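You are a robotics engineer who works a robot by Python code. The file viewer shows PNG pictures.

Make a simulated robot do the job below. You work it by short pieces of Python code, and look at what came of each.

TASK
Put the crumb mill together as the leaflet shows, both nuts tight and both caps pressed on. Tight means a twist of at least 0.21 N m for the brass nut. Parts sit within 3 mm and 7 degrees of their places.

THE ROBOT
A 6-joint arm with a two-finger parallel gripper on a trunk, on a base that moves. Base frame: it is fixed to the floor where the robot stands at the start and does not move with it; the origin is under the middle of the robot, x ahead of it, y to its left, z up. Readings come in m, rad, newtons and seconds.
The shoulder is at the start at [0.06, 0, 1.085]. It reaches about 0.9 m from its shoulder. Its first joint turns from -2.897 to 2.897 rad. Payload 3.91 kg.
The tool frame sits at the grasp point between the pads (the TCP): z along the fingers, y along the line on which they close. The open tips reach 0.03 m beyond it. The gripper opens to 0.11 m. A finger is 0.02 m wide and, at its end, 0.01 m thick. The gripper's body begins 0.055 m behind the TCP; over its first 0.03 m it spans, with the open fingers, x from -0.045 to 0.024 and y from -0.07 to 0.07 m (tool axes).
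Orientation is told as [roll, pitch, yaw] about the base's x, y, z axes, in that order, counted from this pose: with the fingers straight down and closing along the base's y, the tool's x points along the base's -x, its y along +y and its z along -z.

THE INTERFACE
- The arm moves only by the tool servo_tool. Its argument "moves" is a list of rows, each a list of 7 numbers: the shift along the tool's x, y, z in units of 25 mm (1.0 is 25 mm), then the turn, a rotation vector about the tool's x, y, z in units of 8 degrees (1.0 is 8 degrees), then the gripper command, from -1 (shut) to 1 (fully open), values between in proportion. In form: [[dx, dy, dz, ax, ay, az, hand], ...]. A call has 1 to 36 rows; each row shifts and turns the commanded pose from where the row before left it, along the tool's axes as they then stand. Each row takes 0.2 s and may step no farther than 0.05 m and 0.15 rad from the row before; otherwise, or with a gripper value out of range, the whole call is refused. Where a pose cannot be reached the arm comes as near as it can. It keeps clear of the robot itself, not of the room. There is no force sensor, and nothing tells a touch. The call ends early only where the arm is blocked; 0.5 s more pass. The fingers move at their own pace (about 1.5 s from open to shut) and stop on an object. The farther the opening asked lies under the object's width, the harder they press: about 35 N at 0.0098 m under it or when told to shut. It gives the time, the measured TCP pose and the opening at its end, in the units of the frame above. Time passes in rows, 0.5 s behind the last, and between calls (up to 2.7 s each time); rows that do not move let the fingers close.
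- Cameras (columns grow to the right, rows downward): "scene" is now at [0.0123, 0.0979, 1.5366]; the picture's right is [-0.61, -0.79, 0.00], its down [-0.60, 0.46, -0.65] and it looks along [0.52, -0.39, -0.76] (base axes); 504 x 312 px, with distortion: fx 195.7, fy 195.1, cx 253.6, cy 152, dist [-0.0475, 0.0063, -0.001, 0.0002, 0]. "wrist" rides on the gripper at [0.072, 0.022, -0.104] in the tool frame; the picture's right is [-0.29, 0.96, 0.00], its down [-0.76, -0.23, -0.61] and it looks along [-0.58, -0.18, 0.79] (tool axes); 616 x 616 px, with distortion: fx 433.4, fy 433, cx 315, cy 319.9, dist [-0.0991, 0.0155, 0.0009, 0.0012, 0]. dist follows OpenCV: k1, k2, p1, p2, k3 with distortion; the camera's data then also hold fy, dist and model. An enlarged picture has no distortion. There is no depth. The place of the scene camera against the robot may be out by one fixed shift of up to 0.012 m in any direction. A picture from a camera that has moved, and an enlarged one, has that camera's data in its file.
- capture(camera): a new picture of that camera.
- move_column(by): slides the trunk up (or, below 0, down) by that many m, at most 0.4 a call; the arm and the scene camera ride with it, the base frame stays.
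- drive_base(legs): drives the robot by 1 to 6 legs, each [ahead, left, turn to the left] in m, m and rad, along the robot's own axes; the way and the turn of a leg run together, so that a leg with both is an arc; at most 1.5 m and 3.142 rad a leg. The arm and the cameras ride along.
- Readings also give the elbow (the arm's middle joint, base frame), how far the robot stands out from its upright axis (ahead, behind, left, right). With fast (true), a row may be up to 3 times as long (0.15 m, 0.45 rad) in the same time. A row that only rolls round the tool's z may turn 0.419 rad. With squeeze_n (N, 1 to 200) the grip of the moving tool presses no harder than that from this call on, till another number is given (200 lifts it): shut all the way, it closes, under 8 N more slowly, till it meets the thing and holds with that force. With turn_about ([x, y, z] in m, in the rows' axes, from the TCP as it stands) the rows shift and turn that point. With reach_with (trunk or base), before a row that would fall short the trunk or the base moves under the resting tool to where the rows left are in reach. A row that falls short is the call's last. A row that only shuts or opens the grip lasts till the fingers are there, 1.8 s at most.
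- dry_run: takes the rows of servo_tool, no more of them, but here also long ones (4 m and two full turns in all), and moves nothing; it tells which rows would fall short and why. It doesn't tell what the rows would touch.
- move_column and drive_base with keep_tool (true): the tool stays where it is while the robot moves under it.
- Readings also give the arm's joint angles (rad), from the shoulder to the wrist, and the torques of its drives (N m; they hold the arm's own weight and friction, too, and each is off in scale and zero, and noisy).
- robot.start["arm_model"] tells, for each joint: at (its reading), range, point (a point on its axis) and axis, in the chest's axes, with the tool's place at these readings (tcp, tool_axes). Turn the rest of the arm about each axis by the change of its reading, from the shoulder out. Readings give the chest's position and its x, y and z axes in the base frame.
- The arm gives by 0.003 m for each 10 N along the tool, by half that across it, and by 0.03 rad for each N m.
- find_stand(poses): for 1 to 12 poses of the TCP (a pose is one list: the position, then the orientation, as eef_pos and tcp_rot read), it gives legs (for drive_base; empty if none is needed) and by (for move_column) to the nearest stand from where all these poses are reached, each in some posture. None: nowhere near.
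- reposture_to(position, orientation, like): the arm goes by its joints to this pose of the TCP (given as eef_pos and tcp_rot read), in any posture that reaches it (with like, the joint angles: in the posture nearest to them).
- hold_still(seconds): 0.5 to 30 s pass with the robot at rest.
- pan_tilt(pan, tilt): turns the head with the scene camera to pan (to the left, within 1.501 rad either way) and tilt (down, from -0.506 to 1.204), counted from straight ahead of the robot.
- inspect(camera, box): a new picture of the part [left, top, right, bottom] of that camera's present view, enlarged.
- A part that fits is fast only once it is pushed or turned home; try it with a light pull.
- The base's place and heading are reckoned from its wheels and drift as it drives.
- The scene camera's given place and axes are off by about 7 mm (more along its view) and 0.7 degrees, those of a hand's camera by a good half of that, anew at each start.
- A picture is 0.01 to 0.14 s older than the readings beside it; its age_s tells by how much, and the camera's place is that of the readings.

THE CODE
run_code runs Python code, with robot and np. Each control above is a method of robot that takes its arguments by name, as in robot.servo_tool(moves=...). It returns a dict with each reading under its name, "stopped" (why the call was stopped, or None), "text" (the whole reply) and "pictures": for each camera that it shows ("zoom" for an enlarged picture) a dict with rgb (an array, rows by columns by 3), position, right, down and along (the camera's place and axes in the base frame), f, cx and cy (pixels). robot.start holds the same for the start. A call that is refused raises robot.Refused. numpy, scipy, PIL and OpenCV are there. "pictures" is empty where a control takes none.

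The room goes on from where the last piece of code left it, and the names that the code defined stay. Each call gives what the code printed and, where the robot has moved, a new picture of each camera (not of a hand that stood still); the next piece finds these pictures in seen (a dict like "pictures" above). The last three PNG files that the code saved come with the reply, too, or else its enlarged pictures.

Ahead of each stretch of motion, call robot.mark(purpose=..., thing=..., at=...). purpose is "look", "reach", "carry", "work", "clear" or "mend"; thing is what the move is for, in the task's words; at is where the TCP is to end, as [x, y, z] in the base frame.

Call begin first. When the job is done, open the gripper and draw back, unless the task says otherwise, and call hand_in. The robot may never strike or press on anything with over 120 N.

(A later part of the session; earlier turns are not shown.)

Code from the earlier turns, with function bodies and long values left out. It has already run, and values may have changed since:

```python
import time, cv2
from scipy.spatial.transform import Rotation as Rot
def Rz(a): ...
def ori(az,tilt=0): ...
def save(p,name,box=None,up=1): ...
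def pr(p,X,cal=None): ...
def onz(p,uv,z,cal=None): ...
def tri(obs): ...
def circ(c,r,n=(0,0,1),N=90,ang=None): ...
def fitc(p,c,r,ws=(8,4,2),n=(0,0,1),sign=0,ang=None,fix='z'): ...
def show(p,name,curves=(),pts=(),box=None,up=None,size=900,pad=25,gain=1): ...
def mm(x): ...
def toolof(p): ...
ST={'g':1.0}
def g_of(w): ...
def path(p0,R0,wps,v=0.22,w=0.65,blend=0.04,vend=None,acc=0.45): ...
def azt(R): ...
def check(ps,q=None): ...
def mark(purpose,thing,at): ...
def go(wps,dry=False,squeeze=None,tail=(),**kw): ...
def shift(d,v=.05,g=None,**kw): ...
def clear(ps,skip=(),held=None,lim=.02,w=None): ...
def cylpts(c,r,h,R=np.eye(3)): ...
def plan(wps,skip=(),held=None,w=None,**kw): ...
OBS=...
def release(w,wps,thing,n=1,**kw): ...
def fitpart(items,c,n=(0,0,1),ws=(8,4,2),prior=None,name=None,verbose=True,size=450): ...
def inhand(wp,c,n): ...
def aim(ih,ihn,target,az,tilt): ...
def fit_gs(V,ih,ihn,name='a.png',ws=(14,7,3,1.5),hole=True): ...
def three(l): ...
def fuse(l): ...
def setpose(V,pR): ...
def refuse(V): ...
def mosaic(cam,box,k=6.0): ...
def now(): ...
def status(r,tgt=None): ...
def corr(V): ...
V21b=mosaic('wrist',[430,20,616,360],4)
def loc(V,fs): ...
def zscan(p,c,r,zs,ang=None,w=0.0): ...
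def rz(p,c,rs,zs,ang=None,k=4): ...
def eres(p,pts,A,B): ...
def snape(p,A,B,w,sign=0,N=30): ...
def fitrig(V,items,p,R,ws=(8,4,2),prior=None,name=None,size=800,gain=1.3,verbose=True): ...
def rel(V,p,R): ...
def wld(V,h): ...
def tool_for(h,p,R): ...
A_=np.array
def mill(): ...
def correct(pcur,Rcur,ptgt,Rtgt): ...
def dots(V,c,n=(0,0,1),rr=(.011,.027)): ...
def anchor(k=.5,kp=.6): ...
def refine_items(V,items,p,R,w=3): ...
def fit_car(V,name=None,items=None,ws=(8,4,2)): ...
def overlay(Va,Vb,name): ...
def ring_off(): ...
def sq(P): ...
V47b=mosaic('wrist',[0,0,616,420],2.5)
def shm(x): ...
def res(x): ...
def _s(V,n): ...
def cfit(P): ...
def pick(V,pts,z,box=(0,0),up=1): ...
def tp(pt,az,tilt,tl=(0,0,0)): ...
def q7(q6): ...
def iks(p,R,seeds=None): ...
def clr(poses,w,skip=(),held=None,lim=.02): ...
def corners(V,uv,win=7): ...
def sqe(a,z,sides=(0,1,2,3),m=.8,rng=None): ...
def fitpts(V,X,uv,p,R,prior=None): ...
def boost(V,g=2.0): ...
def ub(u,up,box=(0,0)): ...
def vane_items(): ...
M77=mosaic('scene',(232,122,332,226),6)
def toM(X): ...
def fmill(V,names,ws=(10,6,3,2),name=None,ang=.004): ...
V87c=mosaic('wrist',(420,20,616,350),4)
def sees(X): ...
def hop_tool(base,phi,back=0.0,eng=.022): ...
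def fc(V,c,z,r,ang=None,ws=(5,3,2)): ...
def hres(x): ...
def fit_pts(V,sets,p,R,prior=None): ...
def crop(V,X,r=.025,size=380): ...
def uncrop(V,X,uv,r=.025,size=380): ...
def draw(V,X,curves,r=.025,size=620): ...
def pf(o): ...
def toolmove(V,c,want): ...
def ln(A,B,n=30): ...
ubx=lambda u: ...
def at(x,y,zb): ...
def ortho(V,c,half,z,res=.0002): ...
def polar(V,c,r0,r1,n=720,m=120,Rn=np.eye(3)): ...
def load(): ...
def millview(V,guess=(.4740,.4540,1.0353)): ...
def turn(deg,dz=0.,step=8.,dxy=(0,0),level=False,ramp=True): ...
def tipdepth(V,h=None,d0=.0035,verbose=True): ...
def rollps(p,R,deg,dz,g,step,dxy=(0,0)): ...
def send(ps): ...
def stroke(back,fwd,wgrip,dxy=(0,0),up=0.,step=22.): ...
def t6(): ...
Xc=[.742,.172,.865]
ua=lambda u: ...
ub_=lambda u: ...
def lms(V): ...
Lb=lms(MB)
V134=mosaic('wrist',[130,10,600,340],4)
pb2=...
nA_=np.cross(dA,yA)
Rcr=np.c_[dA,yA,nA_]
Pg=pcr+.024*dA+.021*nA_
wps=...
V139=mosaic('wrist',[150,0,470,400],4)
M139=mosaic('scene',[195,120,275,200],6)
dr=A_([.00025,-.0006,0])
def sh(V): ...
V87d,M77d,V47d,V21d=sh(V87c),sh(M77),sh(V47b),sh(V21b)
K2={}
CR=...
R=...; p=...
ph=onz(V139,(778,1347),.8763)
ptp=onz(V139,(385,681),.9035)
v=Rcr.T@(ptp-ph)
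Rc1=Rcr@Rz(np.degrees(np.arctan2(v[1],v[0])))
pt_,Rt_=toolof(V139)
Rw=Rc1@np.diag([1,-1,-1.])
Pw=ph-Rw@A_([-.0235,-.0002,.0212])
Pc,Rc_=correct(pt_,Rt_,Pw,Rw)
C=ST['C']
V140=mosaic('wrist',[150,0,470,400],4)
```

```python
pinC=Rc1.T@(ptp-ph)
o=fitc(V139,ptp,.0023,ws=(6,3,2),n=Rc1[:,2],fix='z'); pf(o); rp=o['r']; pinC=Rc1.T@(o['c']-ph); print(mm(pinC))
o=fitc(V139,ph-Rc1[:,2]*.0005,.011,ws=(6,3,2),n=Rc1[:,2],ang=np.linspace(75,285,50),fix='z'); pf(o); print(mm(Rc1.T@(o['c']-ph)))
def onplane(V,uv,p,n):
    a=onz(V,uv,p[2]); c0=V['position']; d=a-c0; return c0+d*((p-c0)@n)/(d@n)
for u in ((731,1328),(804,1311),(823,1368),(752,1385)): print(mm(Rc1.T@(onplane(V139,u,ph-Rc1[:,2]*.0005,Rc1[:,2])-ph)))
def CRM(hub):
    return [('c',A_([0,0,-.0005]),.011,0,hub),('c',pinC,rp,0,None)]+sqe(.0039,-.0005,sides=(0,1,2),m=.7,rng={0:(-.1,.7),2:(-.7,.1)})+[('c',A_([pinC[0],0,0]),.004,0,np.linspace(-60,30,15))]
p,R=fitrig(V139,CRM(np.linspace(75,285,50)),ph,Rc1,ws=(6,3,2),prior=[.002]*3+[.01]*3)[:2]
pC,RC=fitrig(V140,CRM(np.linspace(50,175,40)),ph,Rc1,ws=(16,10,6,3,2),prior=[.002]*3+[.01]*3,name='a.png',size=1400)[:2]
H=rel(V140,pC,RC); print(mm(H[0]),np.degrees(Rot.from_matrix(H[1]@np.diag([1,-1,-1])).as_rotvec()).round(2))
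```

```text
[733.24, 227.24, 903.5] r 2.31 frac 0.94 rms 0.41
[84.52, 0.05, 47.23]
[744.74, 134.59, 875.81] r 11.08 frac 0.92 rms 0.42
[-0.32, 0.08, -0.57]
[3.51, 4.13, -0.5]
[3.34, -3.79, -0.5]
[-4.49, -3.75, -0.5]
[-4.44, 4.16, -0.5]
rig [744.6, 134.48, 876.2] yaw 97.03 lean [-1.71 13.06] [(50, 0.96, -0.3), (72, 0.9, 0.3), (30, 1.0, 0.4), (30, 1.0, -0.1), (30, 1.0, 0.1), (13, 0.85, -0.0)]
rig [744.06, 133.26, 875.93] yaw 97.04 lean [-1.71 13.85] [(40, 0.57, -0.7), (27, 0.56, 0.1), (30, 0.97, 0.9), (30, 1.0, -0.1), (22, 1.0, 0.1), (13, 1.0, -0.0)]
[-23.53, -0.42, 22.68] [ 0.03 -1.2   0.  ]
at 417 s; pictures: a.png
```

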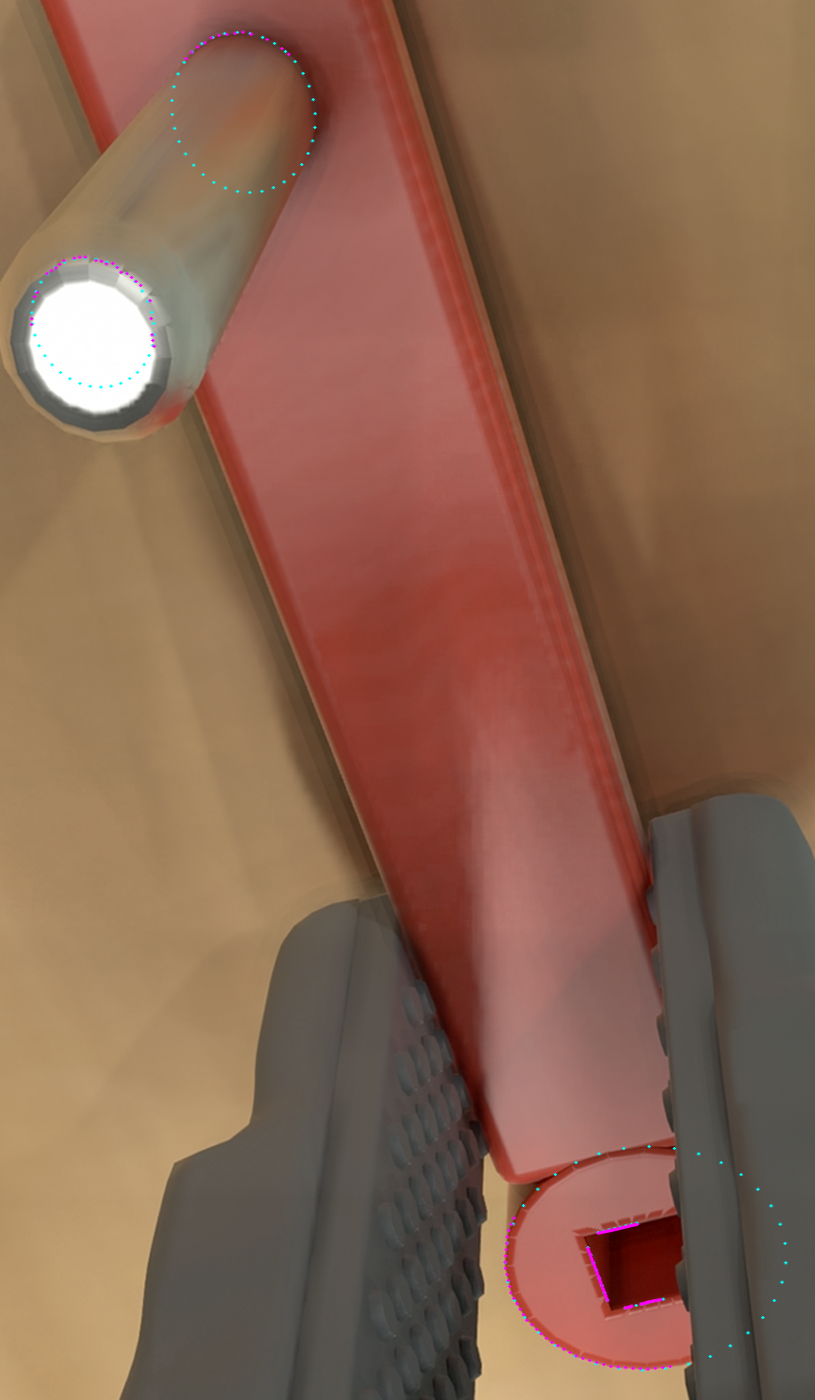

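```python
ph=ph+Rc1@A_([-.00045,.00015,0]); pinC=Rc1.T@(fitc(V139,ptp,.0023,ws=(6,3,2),n=Rc1[:,2],fix='z')['c']-ph); print(mm(pinC))
def white(V,u0,h=90,thr=225):
    x0,y0=int(u0[0]-h),int(u0[1]-h); g=V['rgb'][y0:y0+2*h,x0:x0+2*h].min(2)>thr
    n,lab,st,cen=cv2.connectedComponentsWithStats(g.astype('u1')); k=1+np.argmax(st[1:,4]); return cen[k]+[x0,y0],st[k,4]
def cranks(V,sqc,p,R,name=None):
    u,a=white(V,pr(V,p+R@pinC)[0])
    p,R=fitpts(V,[pinC,[.0039,.0039,-.0005],[-.0039,.0039,-.0005]],[u]+sqc,p,R,prior=[.003]*3+[.004]*3)
    return fitrig(V,CRM(np.linspace(50,175,40)),p,R,ws=(4,3,2),prior=[.001]*3+[.004]*3,name=name,size=1200)[:2]
print(white(V139,(385,681)),pr(V139,ph+Rc1@pinC))
p,R=fitrig(V139,CRM(np.linspace(75,285,50)),ph,Rc1,ws=(4,3,2),prior=[.002]*3+[.01]*3)[:2]
pC,RC=cranks(V140,[(754,1386),(777,1448)],ph,Rc1,'a.png')
H=rel(V140,pC,RC); print(mm(H[0]),np.degrees(Rot.from_matrix(H[1]@np.diag([1,-1,-1])).as_rotvec()).round(2))
```

```text
[84.97, -0.1, 47.23]
(array([383.81482191, 679.52527767]), np.int32(5222)) [[384.02431989 681.08056158]]
rig [744.59, 134.32, 876.08] yaw 96.98 lean [-1.8  12.74] [(50, 0.92, -0.1), (72, 0.9, 0.2), (30, 1.0, 0.2), (30, 1.0, -0.1), (30, 1.0, 0.1), (10, 0.6, -0.3)]
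pts [744.15, 133.64, 876.35] yaw 97.08 lean [-1.53 12.66] rms 0.44
rig [744.1, 133.68, 876.31] yaw 97.06 lean [-1.49 12.55] [(40, 0.9, -0.3), (72, 0.93, 0.2), (30, 1.0, 0.2), (30, 1.0, -0.1), (30, 1.0, -0.0), (8, 0.5, 0.1)]
[-23.22, -0.32, 22.22] [ 0.09  0.16 -0.01]
at 417 s; pictures: a.png
```

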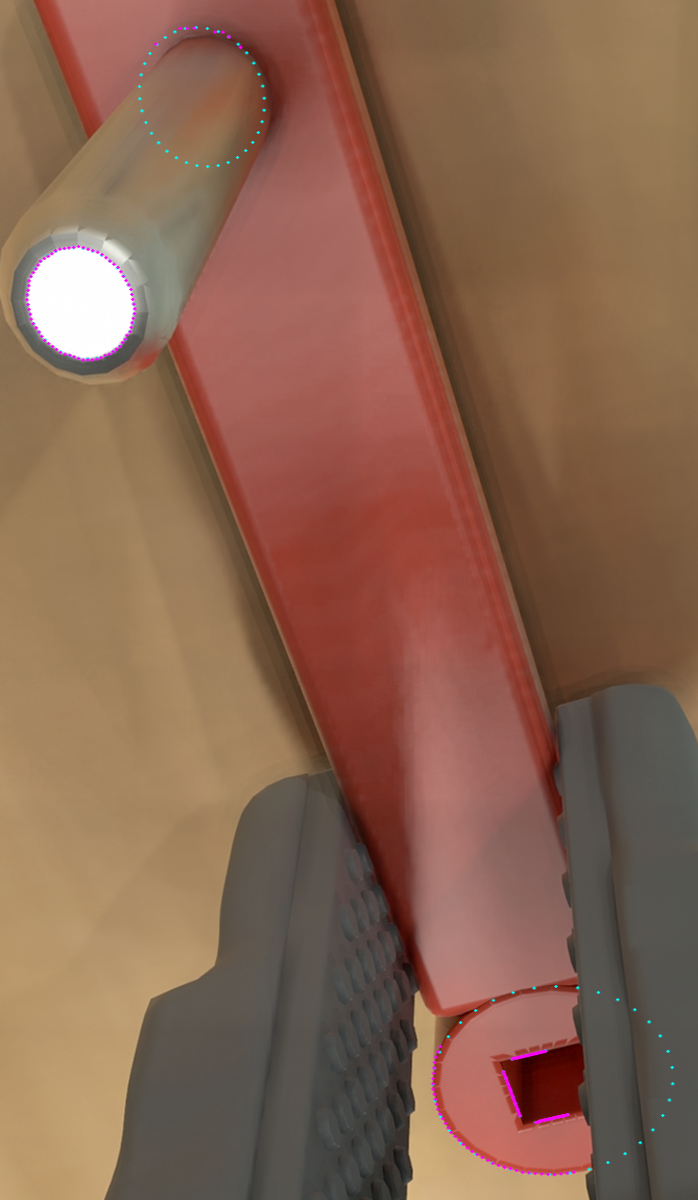

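```python
b1,_=pf(fitc(M139,A_([.4749,.4534,1.0355]),.01293,ws=(6,3,2),fix='z'))
u,a=white(M139,pr(M139,A_([.4749,.4540,1.0735]))[0],h=8,thr=150); print('tip',mm(onz(M139,u,1.0735)),a)
for n in ('tipL','tipR'): pf(fitc(M139,Lb[n],.003,ws=(6,3,2),fix='z'))
s0=A_([.4734,.4531,1.0355]); u=pr(V134,s0+[0,0,.02])[0]; bx=(int(u[0])-170,int(u[1])-200,int(u[0])+170,int(u[1])+200); print(bx); save(V134,'a.png',bx,4)
del OBS['crank'],OBS['crankpin']
anchor(kp=.5,k=0); C=ST['C']
Pt,Rt=tool_for(H,A_([.4748,.4537,1.1075]),Rz(270.3)); print(mm(Pt),azt(Rt))
wps=[(C[0]+.045*nA_+[-.004,0,0],C[1],None),(A_([.69,.235,1.04]),ori(140,-5),None),(A_([.575,.36,1.14]),ori(210),None),(Pt+[0,0,.012],Rt,None),(Pt,Rt,None,.05)]
hp=np.vstack([cylpts(H[0]+[0,0,.014],.011,.028),H[0]+np.outer(np.linspace(0,.095,12),[1,0,0])+[0,0,.008]]) if False else np.vstack([H[0]+[.011*np.cos(a),.011*np.sin(a),.029] for a in np.linspace(0,6.28,9)]+[H[0]+[x,y,.008] for x in np.linspace(0,.095,10) for y in (-.009,.009)])
ps=path(C[0],C[1],wps,w=.7,blend=.03); print(len(ps)); clear(ps,w=.018,held=hp,lim=.03); print(np.array(check(ps)).round(2)[::3])
```

```text
[474.76, 453.49, 1035.5] r 12.96 frac 0.87 rms 0.07
tip [474.99, 454.14, 1073.5] 30
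[473.31, 533.84, 1044.5] r 2.88 frac 1.00 rms 0.25
[474.99, 374.16, 1044.5] r 2.93 frac 1.00 rms 0.17
(1500, 1085, 1840, 1485)
[474.63, 430.42, 1129.65] (np.float64(270.29), np.float64(-0.16), np.float64(0.09))
26
clearance mm: {'shaft/held': (5.9, 0.96), 'table/held': (13.0, 0.0), 'shaft/finger': (27.9, 0.96), 'table/finger': (28.7, 0.0)}
[[-0.11  1.37  0.37 -0.23  1.41  1.6   0.    0.02]
 [-0.15  1.18  0.52 -0.18  1.41  1.37  0.    0.13]
 [-0.18  1.04  0.63 -0.09  1.42  0.97  0.    0.13]
 [-0.24  0.92  0.73 -0.05  1.44  0.61  0.    0.12]
 [-0.32  0.82  0.8  -0.02  1.49  0.27  0.    0.11]
 [-0.41  0.76  0.81 -0.    1.57 -0.06  0.    0.11]
 [-0.49  0.68  0.92  0.    1.54 -0.4   0.    0.11]
 [-0.57  0.62  1.01  0.    1.51 -0.74  0.    0.11]
 [-0.62  0.59  1.07  0.    1.48 -0.95  0.    0.02]]
at 417 s; pictures: a.png
```

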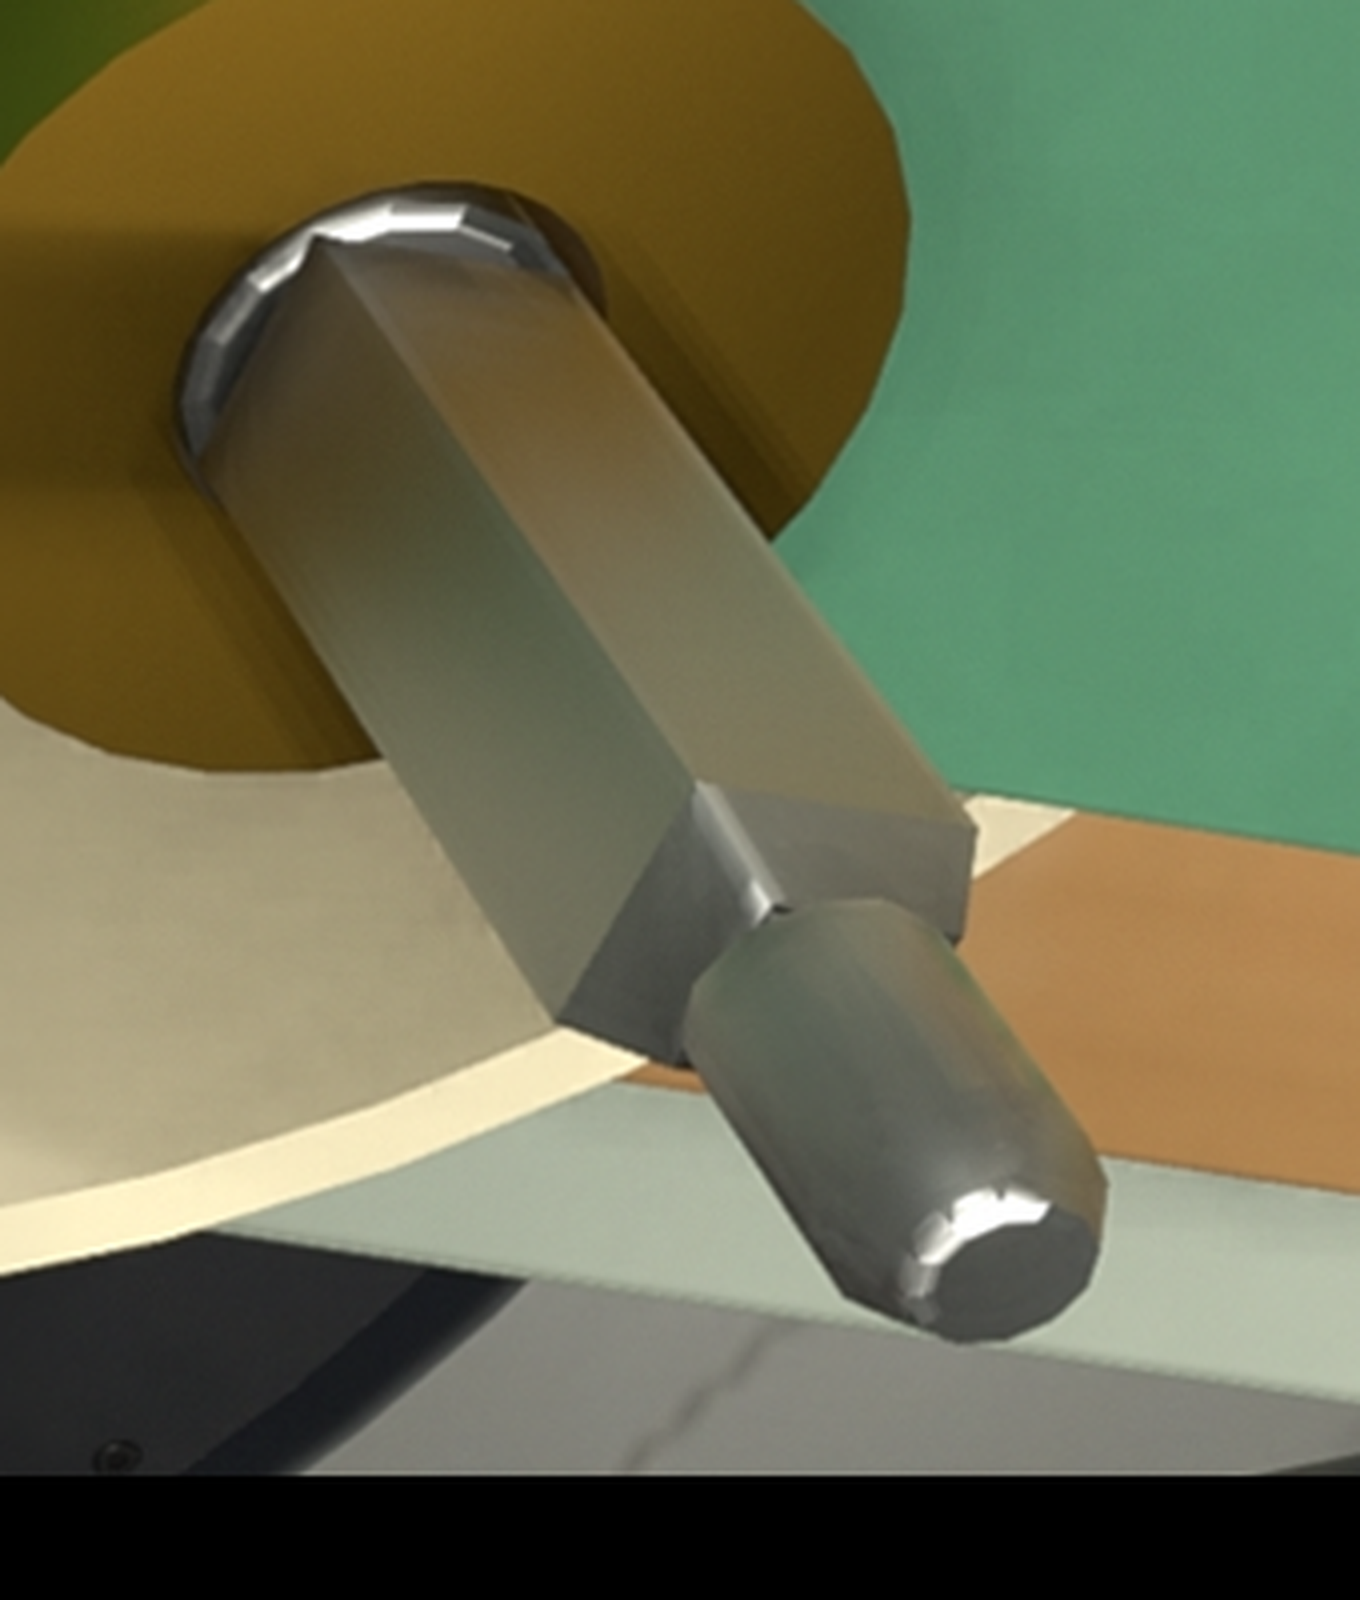

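```python
ubx=lambda u:A_(bx[:2])+(A_(u)+.5)/4-.5
P=[onz(V134,ubx(u),1.060) for u in ((560,1020),(698,780),(975,828))]; e1=P[1]-P[0]; e2=P[2]-P[1]
print(mm((P[0]+P[2])/2),np.degrees(np.arctan2(e1[1],e1[0])),np.degrees(np.arctan2(e2[1],e2[0])),np.linalg.norm(e1),np.linalg.norm(e2),mm(pb2))
wps[-1]=(Pt+[0,0,.0015],Rt,None,.05)
mark('carry','crank',Pt-[0,0,.043])
send(path(C[0],C[1],wps,w=.7,blend=.03))
V141=mosaic('wrist',[150,0,470,400],4); save(V141,'a.png')
M141=mosaic('scene',[200,115,275,180],6); save(M141,'b.png',up=3)
```

```text
[473.16, 452.8, 1060.0] 1.2303616199037415 -90.21416939618963 0.006971278821291968 0.006903351899066092 [473.39, 453.03, 1026.36]
t=422.2 stop=None tcp=[472.4, 429.98, 1132.21] az/tilt/roll=[270.37, -0.3, 0.19] open=17.1 meas-cmd=[-2.23, -0.44, 1.06] [0.14, 0.1, 0.08]
   q [-0.621, 0.593, 1.086, 0.007, 1.461, -0.953] tau [0.84, -17.66, -10.08, 0.03, 0.11, 0.08] chest z 1.0856
at 422 s; pictures: scene, wrist, a.png, b.png
```

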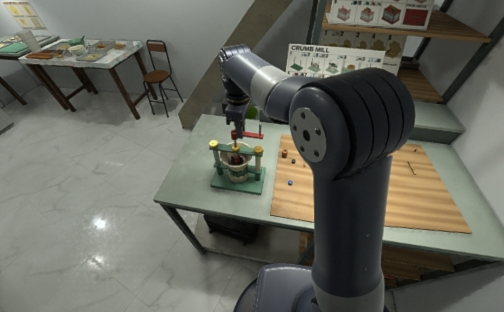

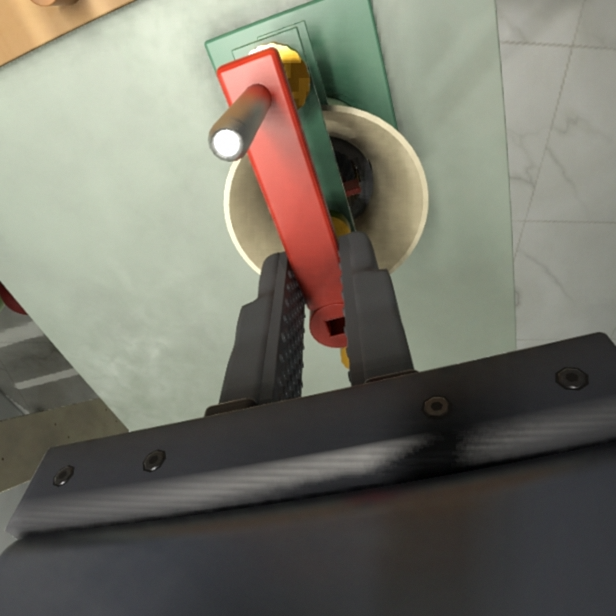

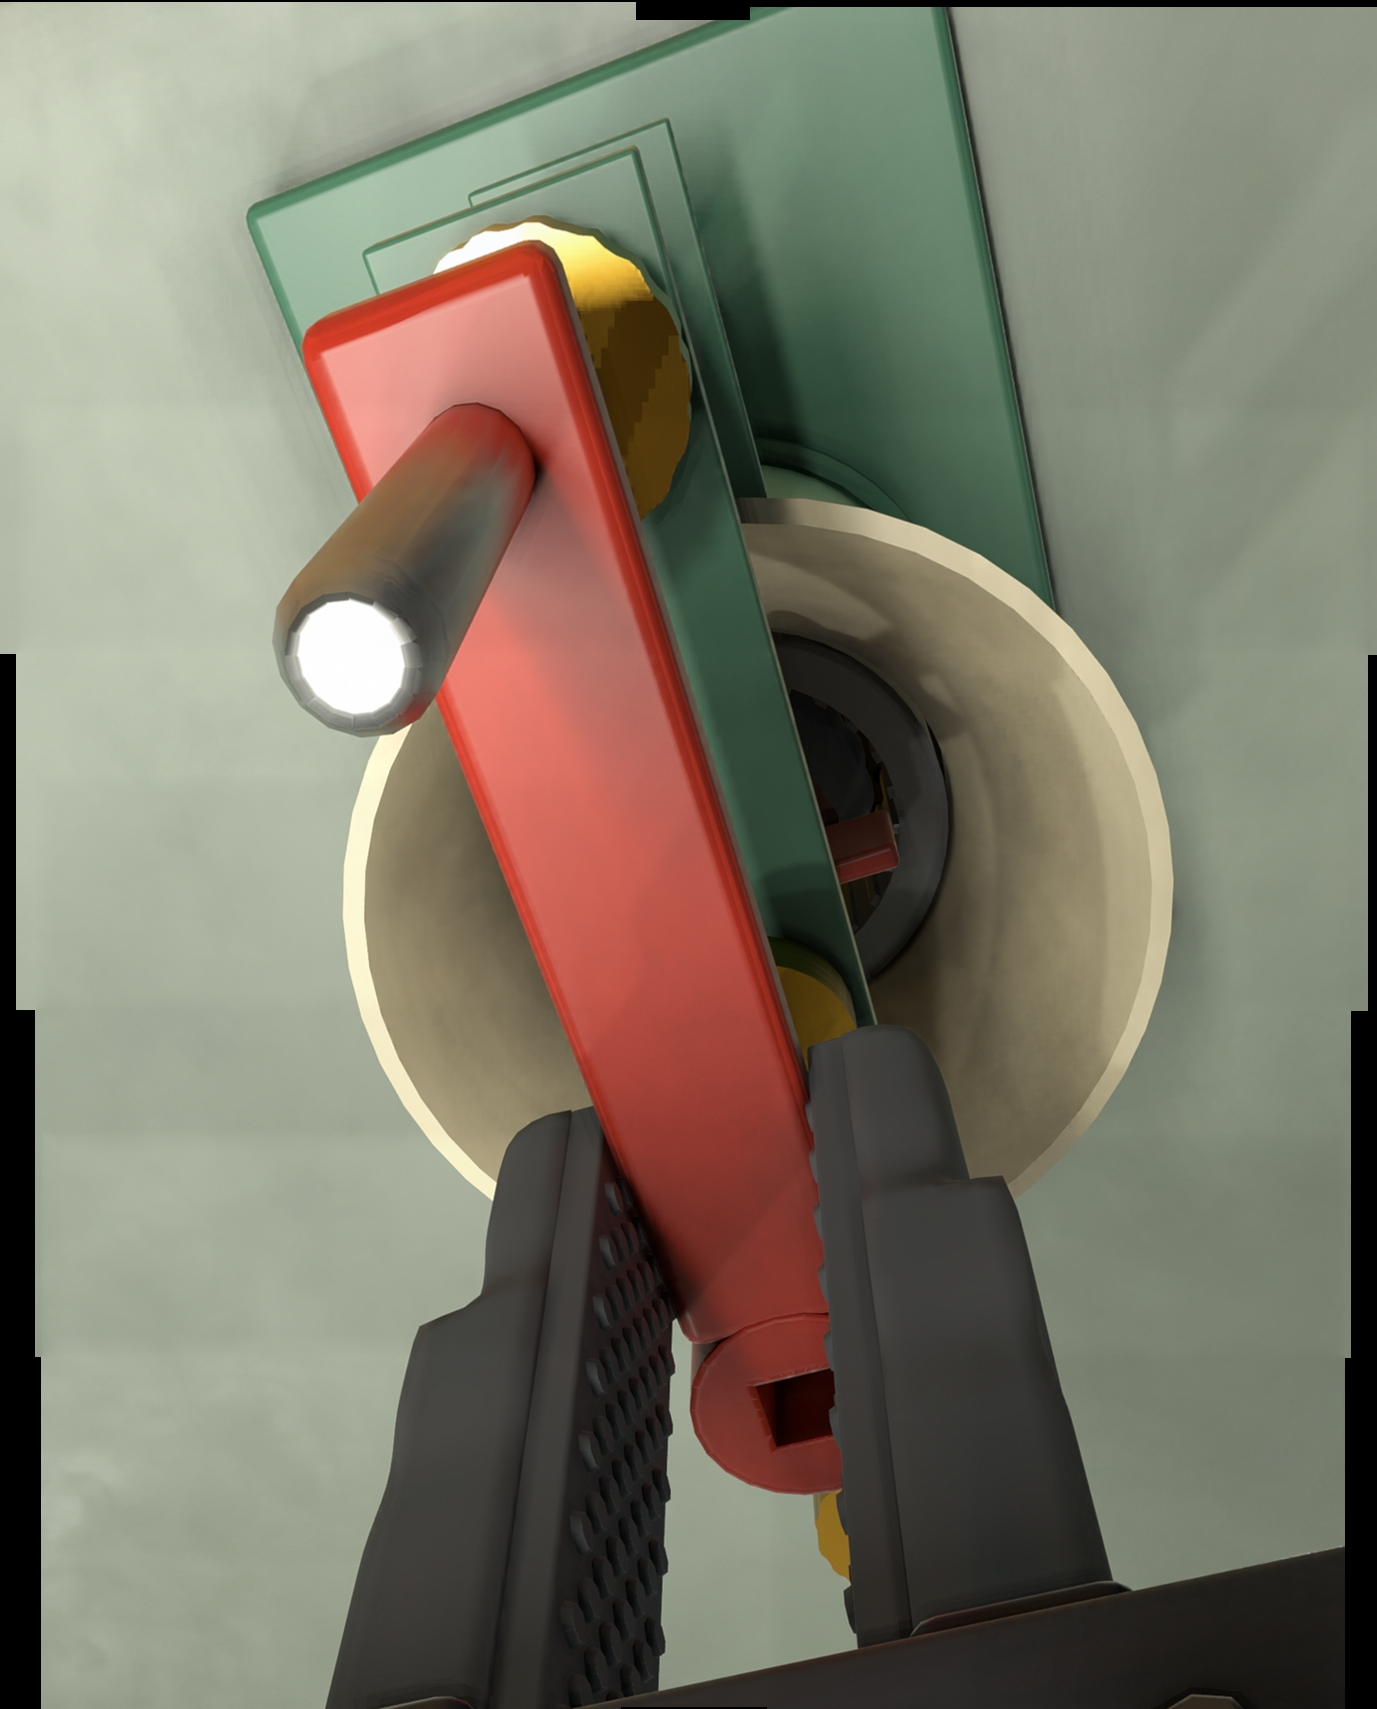

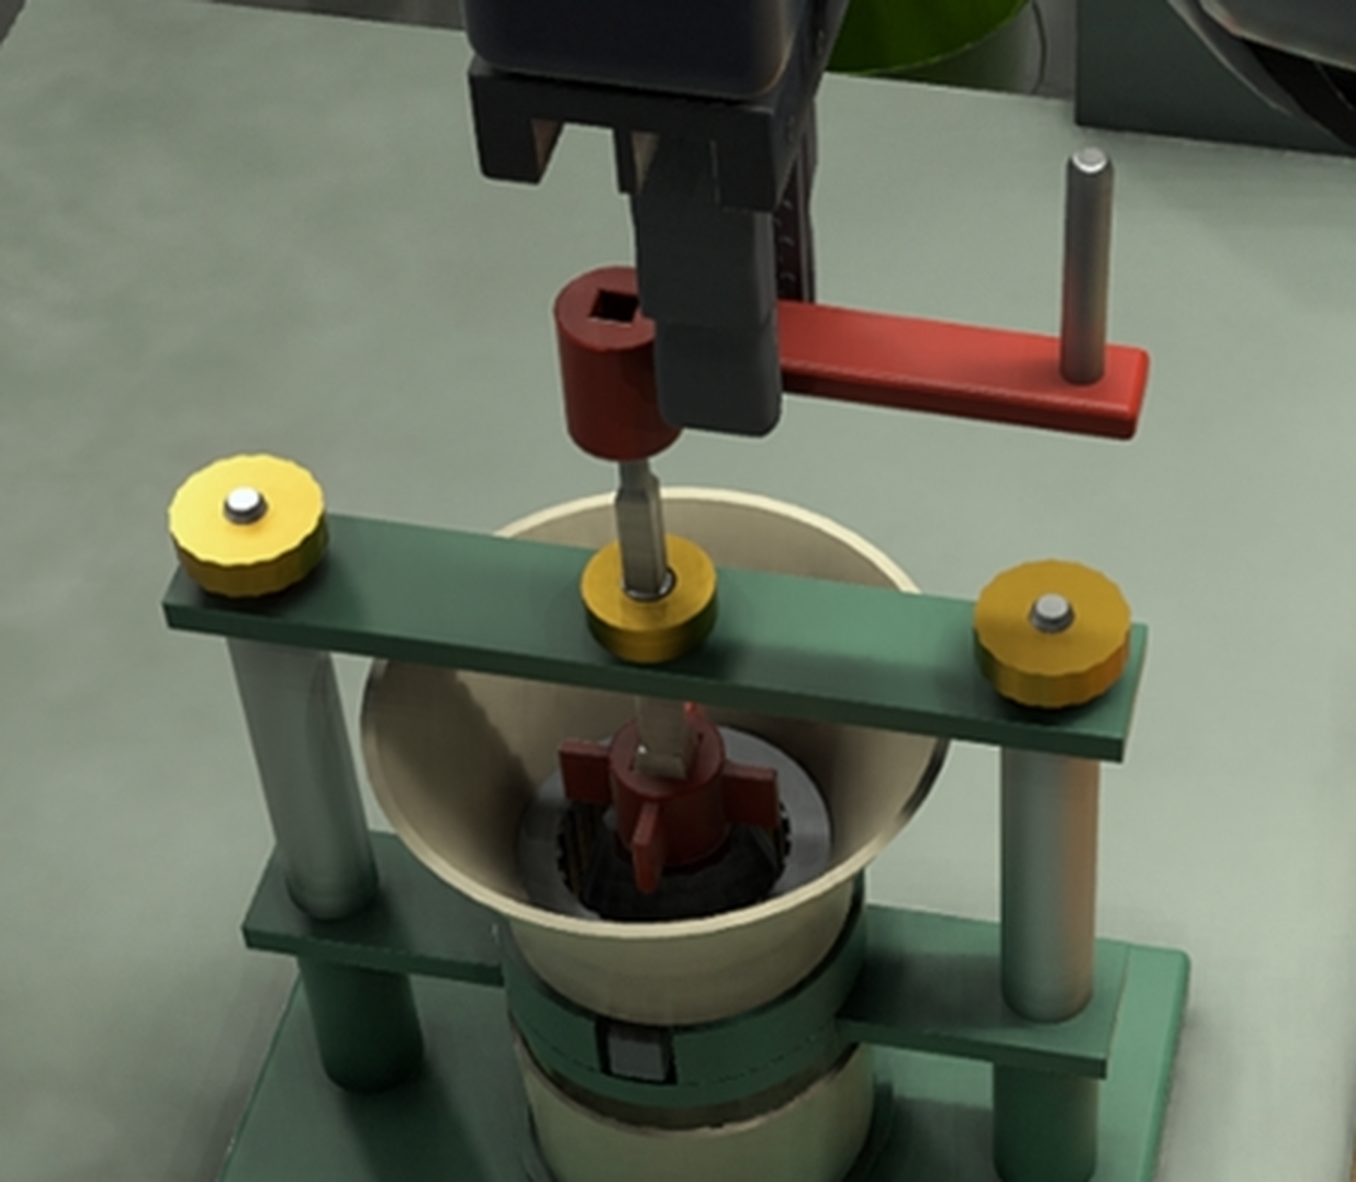

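```python
pC,RC=wld(V141,H); print('hub top',mm(pC),'bottom',mm(pC-RC[:,2]*.0288),'lean',np.degrees(RC[:2,2]).round(2))
ch,_=pf(fitc(V141,A_([.4745,.4545,.9997]),.0602,ws=(16,10,6,3),fix='r'))
B141=[('e',A_([-.06,.015,-.0074]),A_([-.01,.015,-.0074]),0),('e',A_([-.096,-.013,-.0004]),A_([-.096,.013,-.0004]),0),('e',A_([-.095,-.015,-.0004]),A_([-.09,-.015,-.0004]),0),('c',A_([0,0,.009]),.01293,0,np.linspace(105,165,20))]
pb,Rb_=fitrig(V141,B141,A_([ch[0]-.0002,ch[1]-.001,ch[2]+.0268]),Rz(90.4),ws=(8,4,3,2),prior=[.002,.002,.001]+[.003]*3,name='a.png',size=1200)[:2]
print('d by bar',mm(pb+[0,.0003,0]-(pC-RC[:,2]*.0288)))
# scene
zc=pC[2]-pb[2]+1.0264
CS=[('c',A_([0,0,-.0005]),.011,0,np.linspace(90,270,30)),('c',A_([0,0,-.0283]),.011,0,np.linspace(190,300,20)),('c',pinC,.0029,0,None),('l',A_([.085,0,0]),.004,np.linspace(.008,.04,12),(0,1))][:3]
b1,_=pf(fitc(M141,A_([.4749,.4534,1.0355]),.01293,ws=(6,3,2),fix='z'))
c1,_=pf(fitc(M141,A_([pC[0],pC[1],zc-.0005]),.011,ws=(6,3,2),ang=np.linspace(0,220,40),fix='z'))
c2,_=pf(fitc(M141,A_([pC[0],pC[1],zc-.0285]),.011,ws=(6,3,2),ang=np.linspace(120,260,30),fix='z'))
show(M141,'b.png',[circ(c1,.011),circ(c1-[0,0,.028],.011),circ(b1+[0,.0003,.038],.003),circ(b1+[0,.0003,.028],.003),circ(b1+[0,.0003,.0],.005)],size=1000)
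```

```text
hub top [472.49, 453.32, 1110.12] bottom [472.44, 453.39, 1081.32] lean [ 0.1  -0.14]
[475.18, 454.48, 999.62] r 60.20 frac 0.62 rms 0.28
rig [475.32, 454.01, 1025.45] yaw 90.16 lean [ 0.05 -0.13] [(26, 0.88, -0.1), (30, 1.0, -0.0), (18, 0.94, 0.1), (19, 0.95, -0.1)]
d by bar [2.88, 0.92, -55.87]
[474.71, 453.45, 1035.5] r 12.94 frac 0.93 rms 0.21
[471.16, 452.87, 1110.57] r 10.75 frac 0.90 rms 0.24
[471.56, 453.12, 1082.57] r 10.76 frac 1.00 rms 0.09
at 422 s; pictures: a.png, b.png
```

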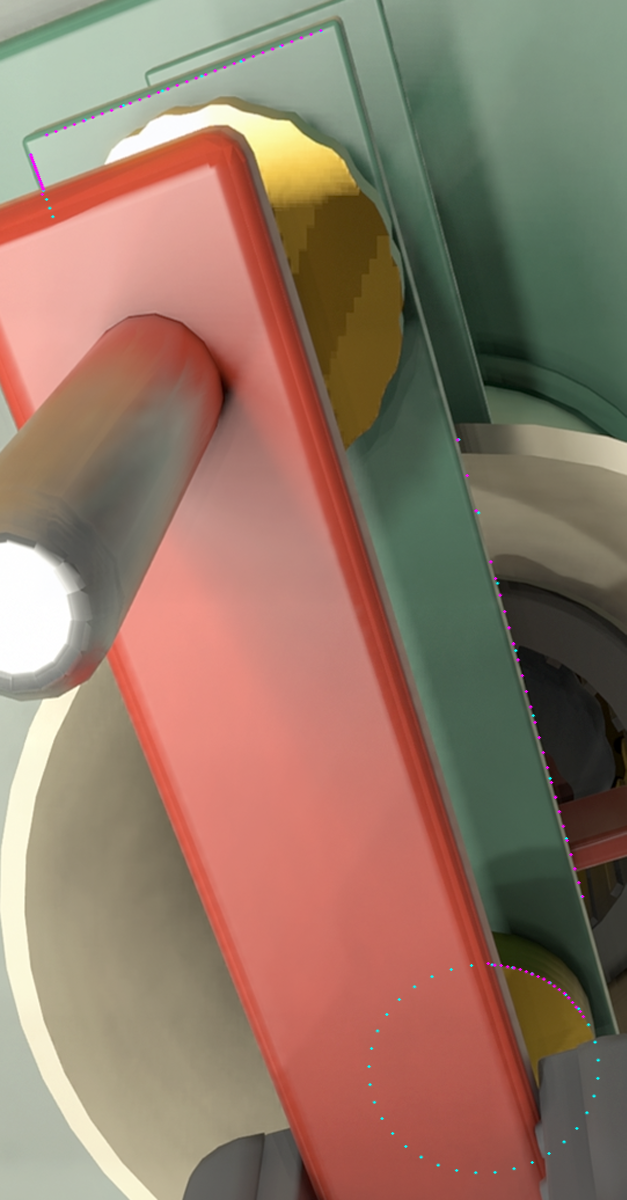

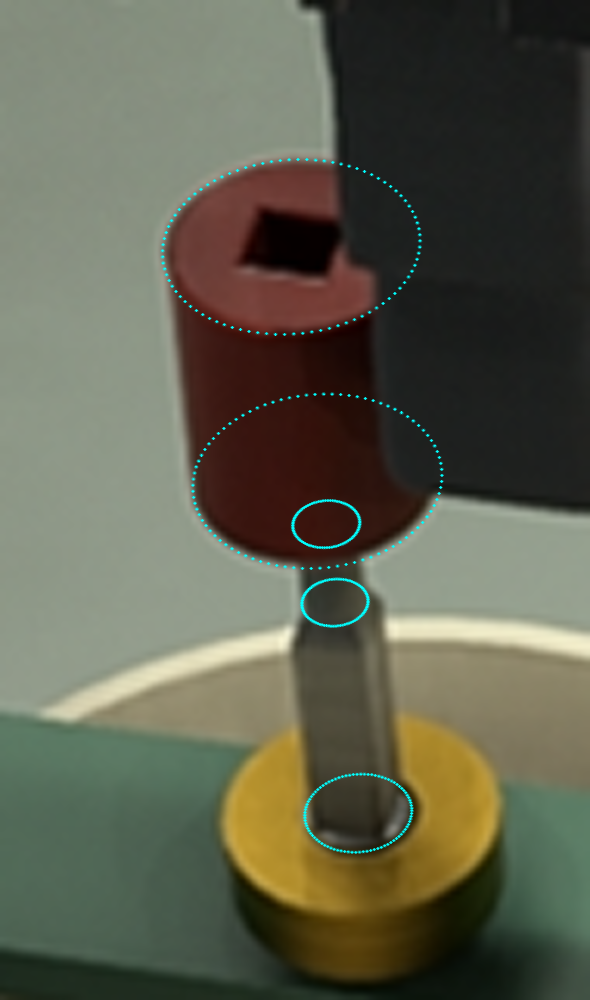

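```python
C=ST['C']; t0,e0=load(); u0,_=white(V141,pr(V141,pC+RC@pinC)[0])
def ok():
    t,e=load(); V=mosaic('wrist',[190,100,290,190],4); 
    uu,_=white(V,pr(V,wld(V,H)[0]+wld(V,H)[1]@pinC)[0]); du=(uu-[V['cx'],V['cy']])-(u0-[V141['cx'],V141['cy']])
    print('   dJ2 %.1f dz %.1f pin shift'%(t[1]-t0[1],(e[2]-e0[2])*1000),du.round(1)); return t[1]-t0[1]<2.2 and np.abs(du).max()<3
go([(C[0]+[.0027,.0006,-.004],C[1],None,.02),(C[0]+[.0027,.0006,-.013],C[1],None,.018)],blend=.001)
if ok():
    shift([0,0,-.014],.02)
    print(ok())
M142=mosaic('scene',[200,115,275,180],6); save(M142,'b.png',up=3)
```

```text
t=423.9 stop=None tcp=[476.0, 430.18, 1119.13] az/tilt/roll=[270.33, -0.42, 0.1] open=17.1 meas-cmd=[-1.33, -0.85, 0.97] [0.26, 0.01, 0.05]
   q [-0.618, 0.609, 1.101, 0.007, 1.428, -0.956] tau [1.02, -17.05, -9.77, 0.05, 0.01, -0.02] chest z 1.0856
   dJ2 0.6 dz -0.1 pin shift [ 0.1 -0.3]
t=425.0 stop=None tcp=[476.16, 430.54, 1103.84] az/tilt/roll=[270.32, -0.31, 0.17] open=17.1 meas-cmd=[-1.17, -0.48, -0.31] [0.15, 0.08, 0.03]
   q [-0.618, 0.62, 1.129, 0.007, 1.389, -0.956] tau [0.65, -17.61, -9.83, -0.12, -0.02, 0.02] chest z 1.0856
   dJ2 0.1 dz -1.4 pin shift [ 0.1 -0.3]
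True
at 425 s; pictures: scene, wrist, b.png
```

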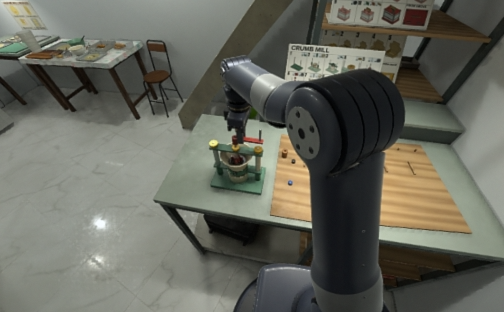

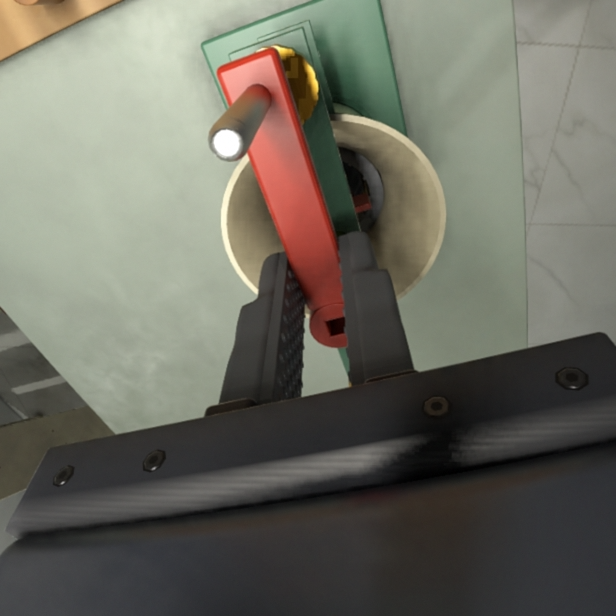

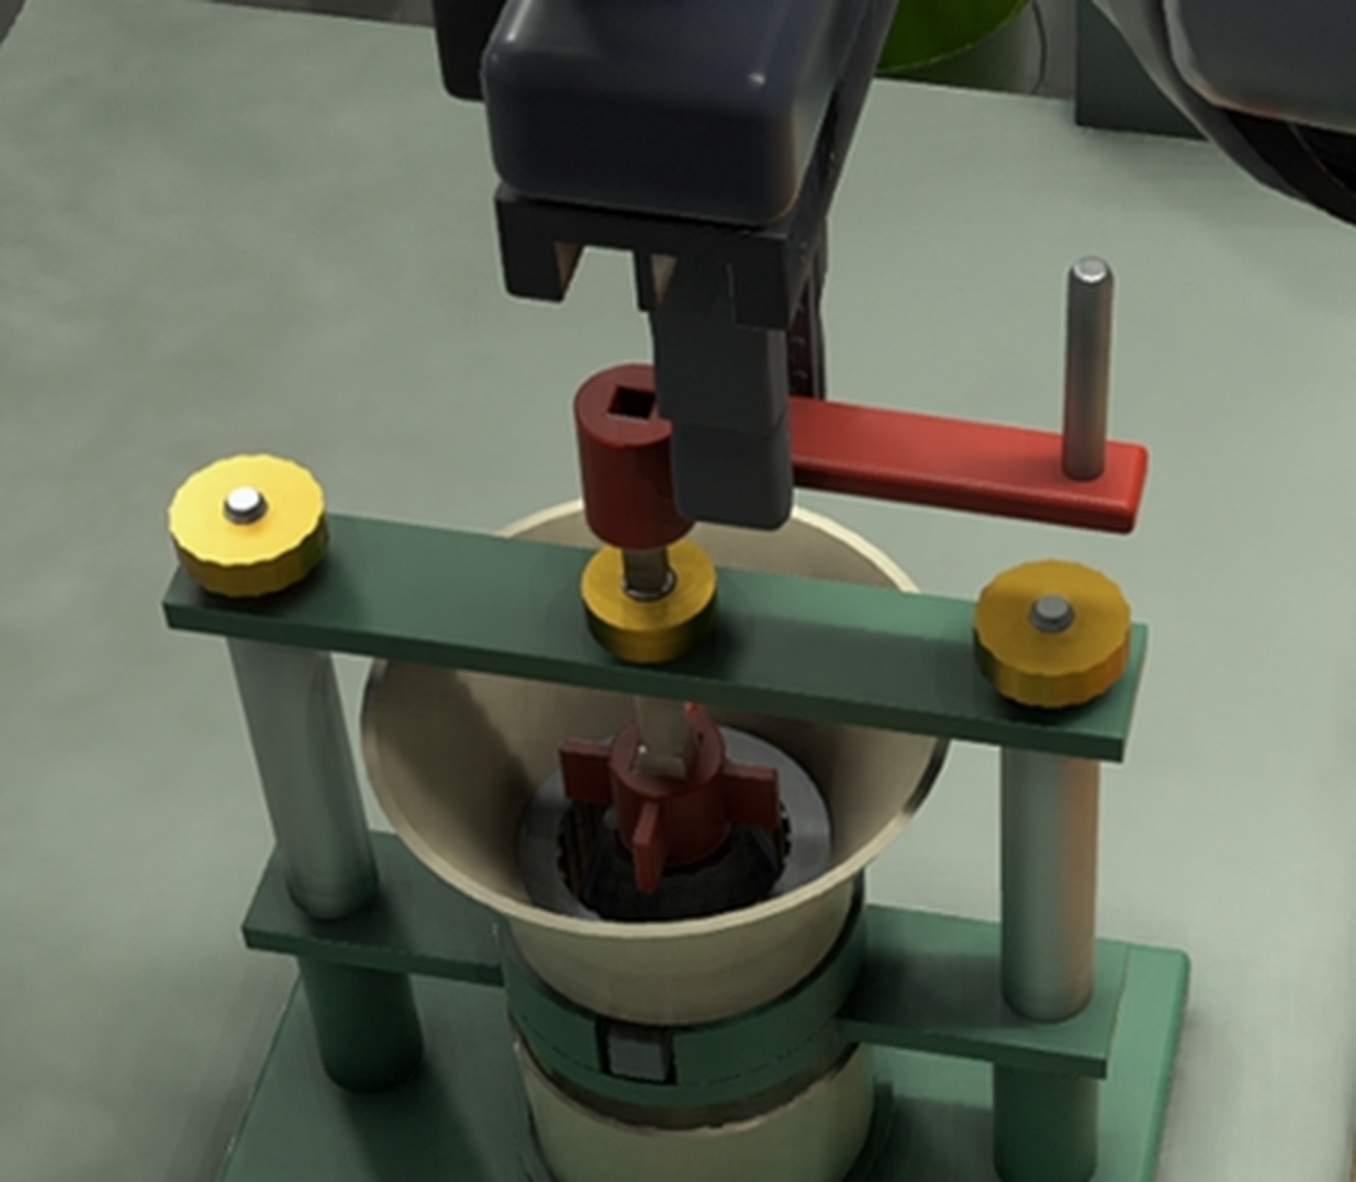

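```python
go([(ST['C'][0]+[-.0002,0,-.0184],ST['C'][1],None,.025)]); ok()
M143=mosaic('scene',[200,115,275,180],6); save(M143,'b.png',up=3)
V143=mosaic('wrist',[150,0,470,400],4); save(V143,'a.png',(560,1150,1000,1600),2)
```

```text
t=426.2 stop=None tcp=[476.01, 429.48, 1084.79] az/tilt/roll=[270.3, -0.43, 0.15] open=17.1 meas-cmd=[-1.13, -1.54, -0.96] [0.27, 0.06, 0.01]
   q [-0.616, 0.634, 1.166, 0.009, 1.339, -0.958] tau [1.36, -17.09, -8.66, -0.02, -0.1, 0.02] chest z 1.0857
   dJ2 0.6 dz -2.0 pin shift [-0.  -0.3]
at 426 s; pictures: scene, wrist, b.png, a.png
```

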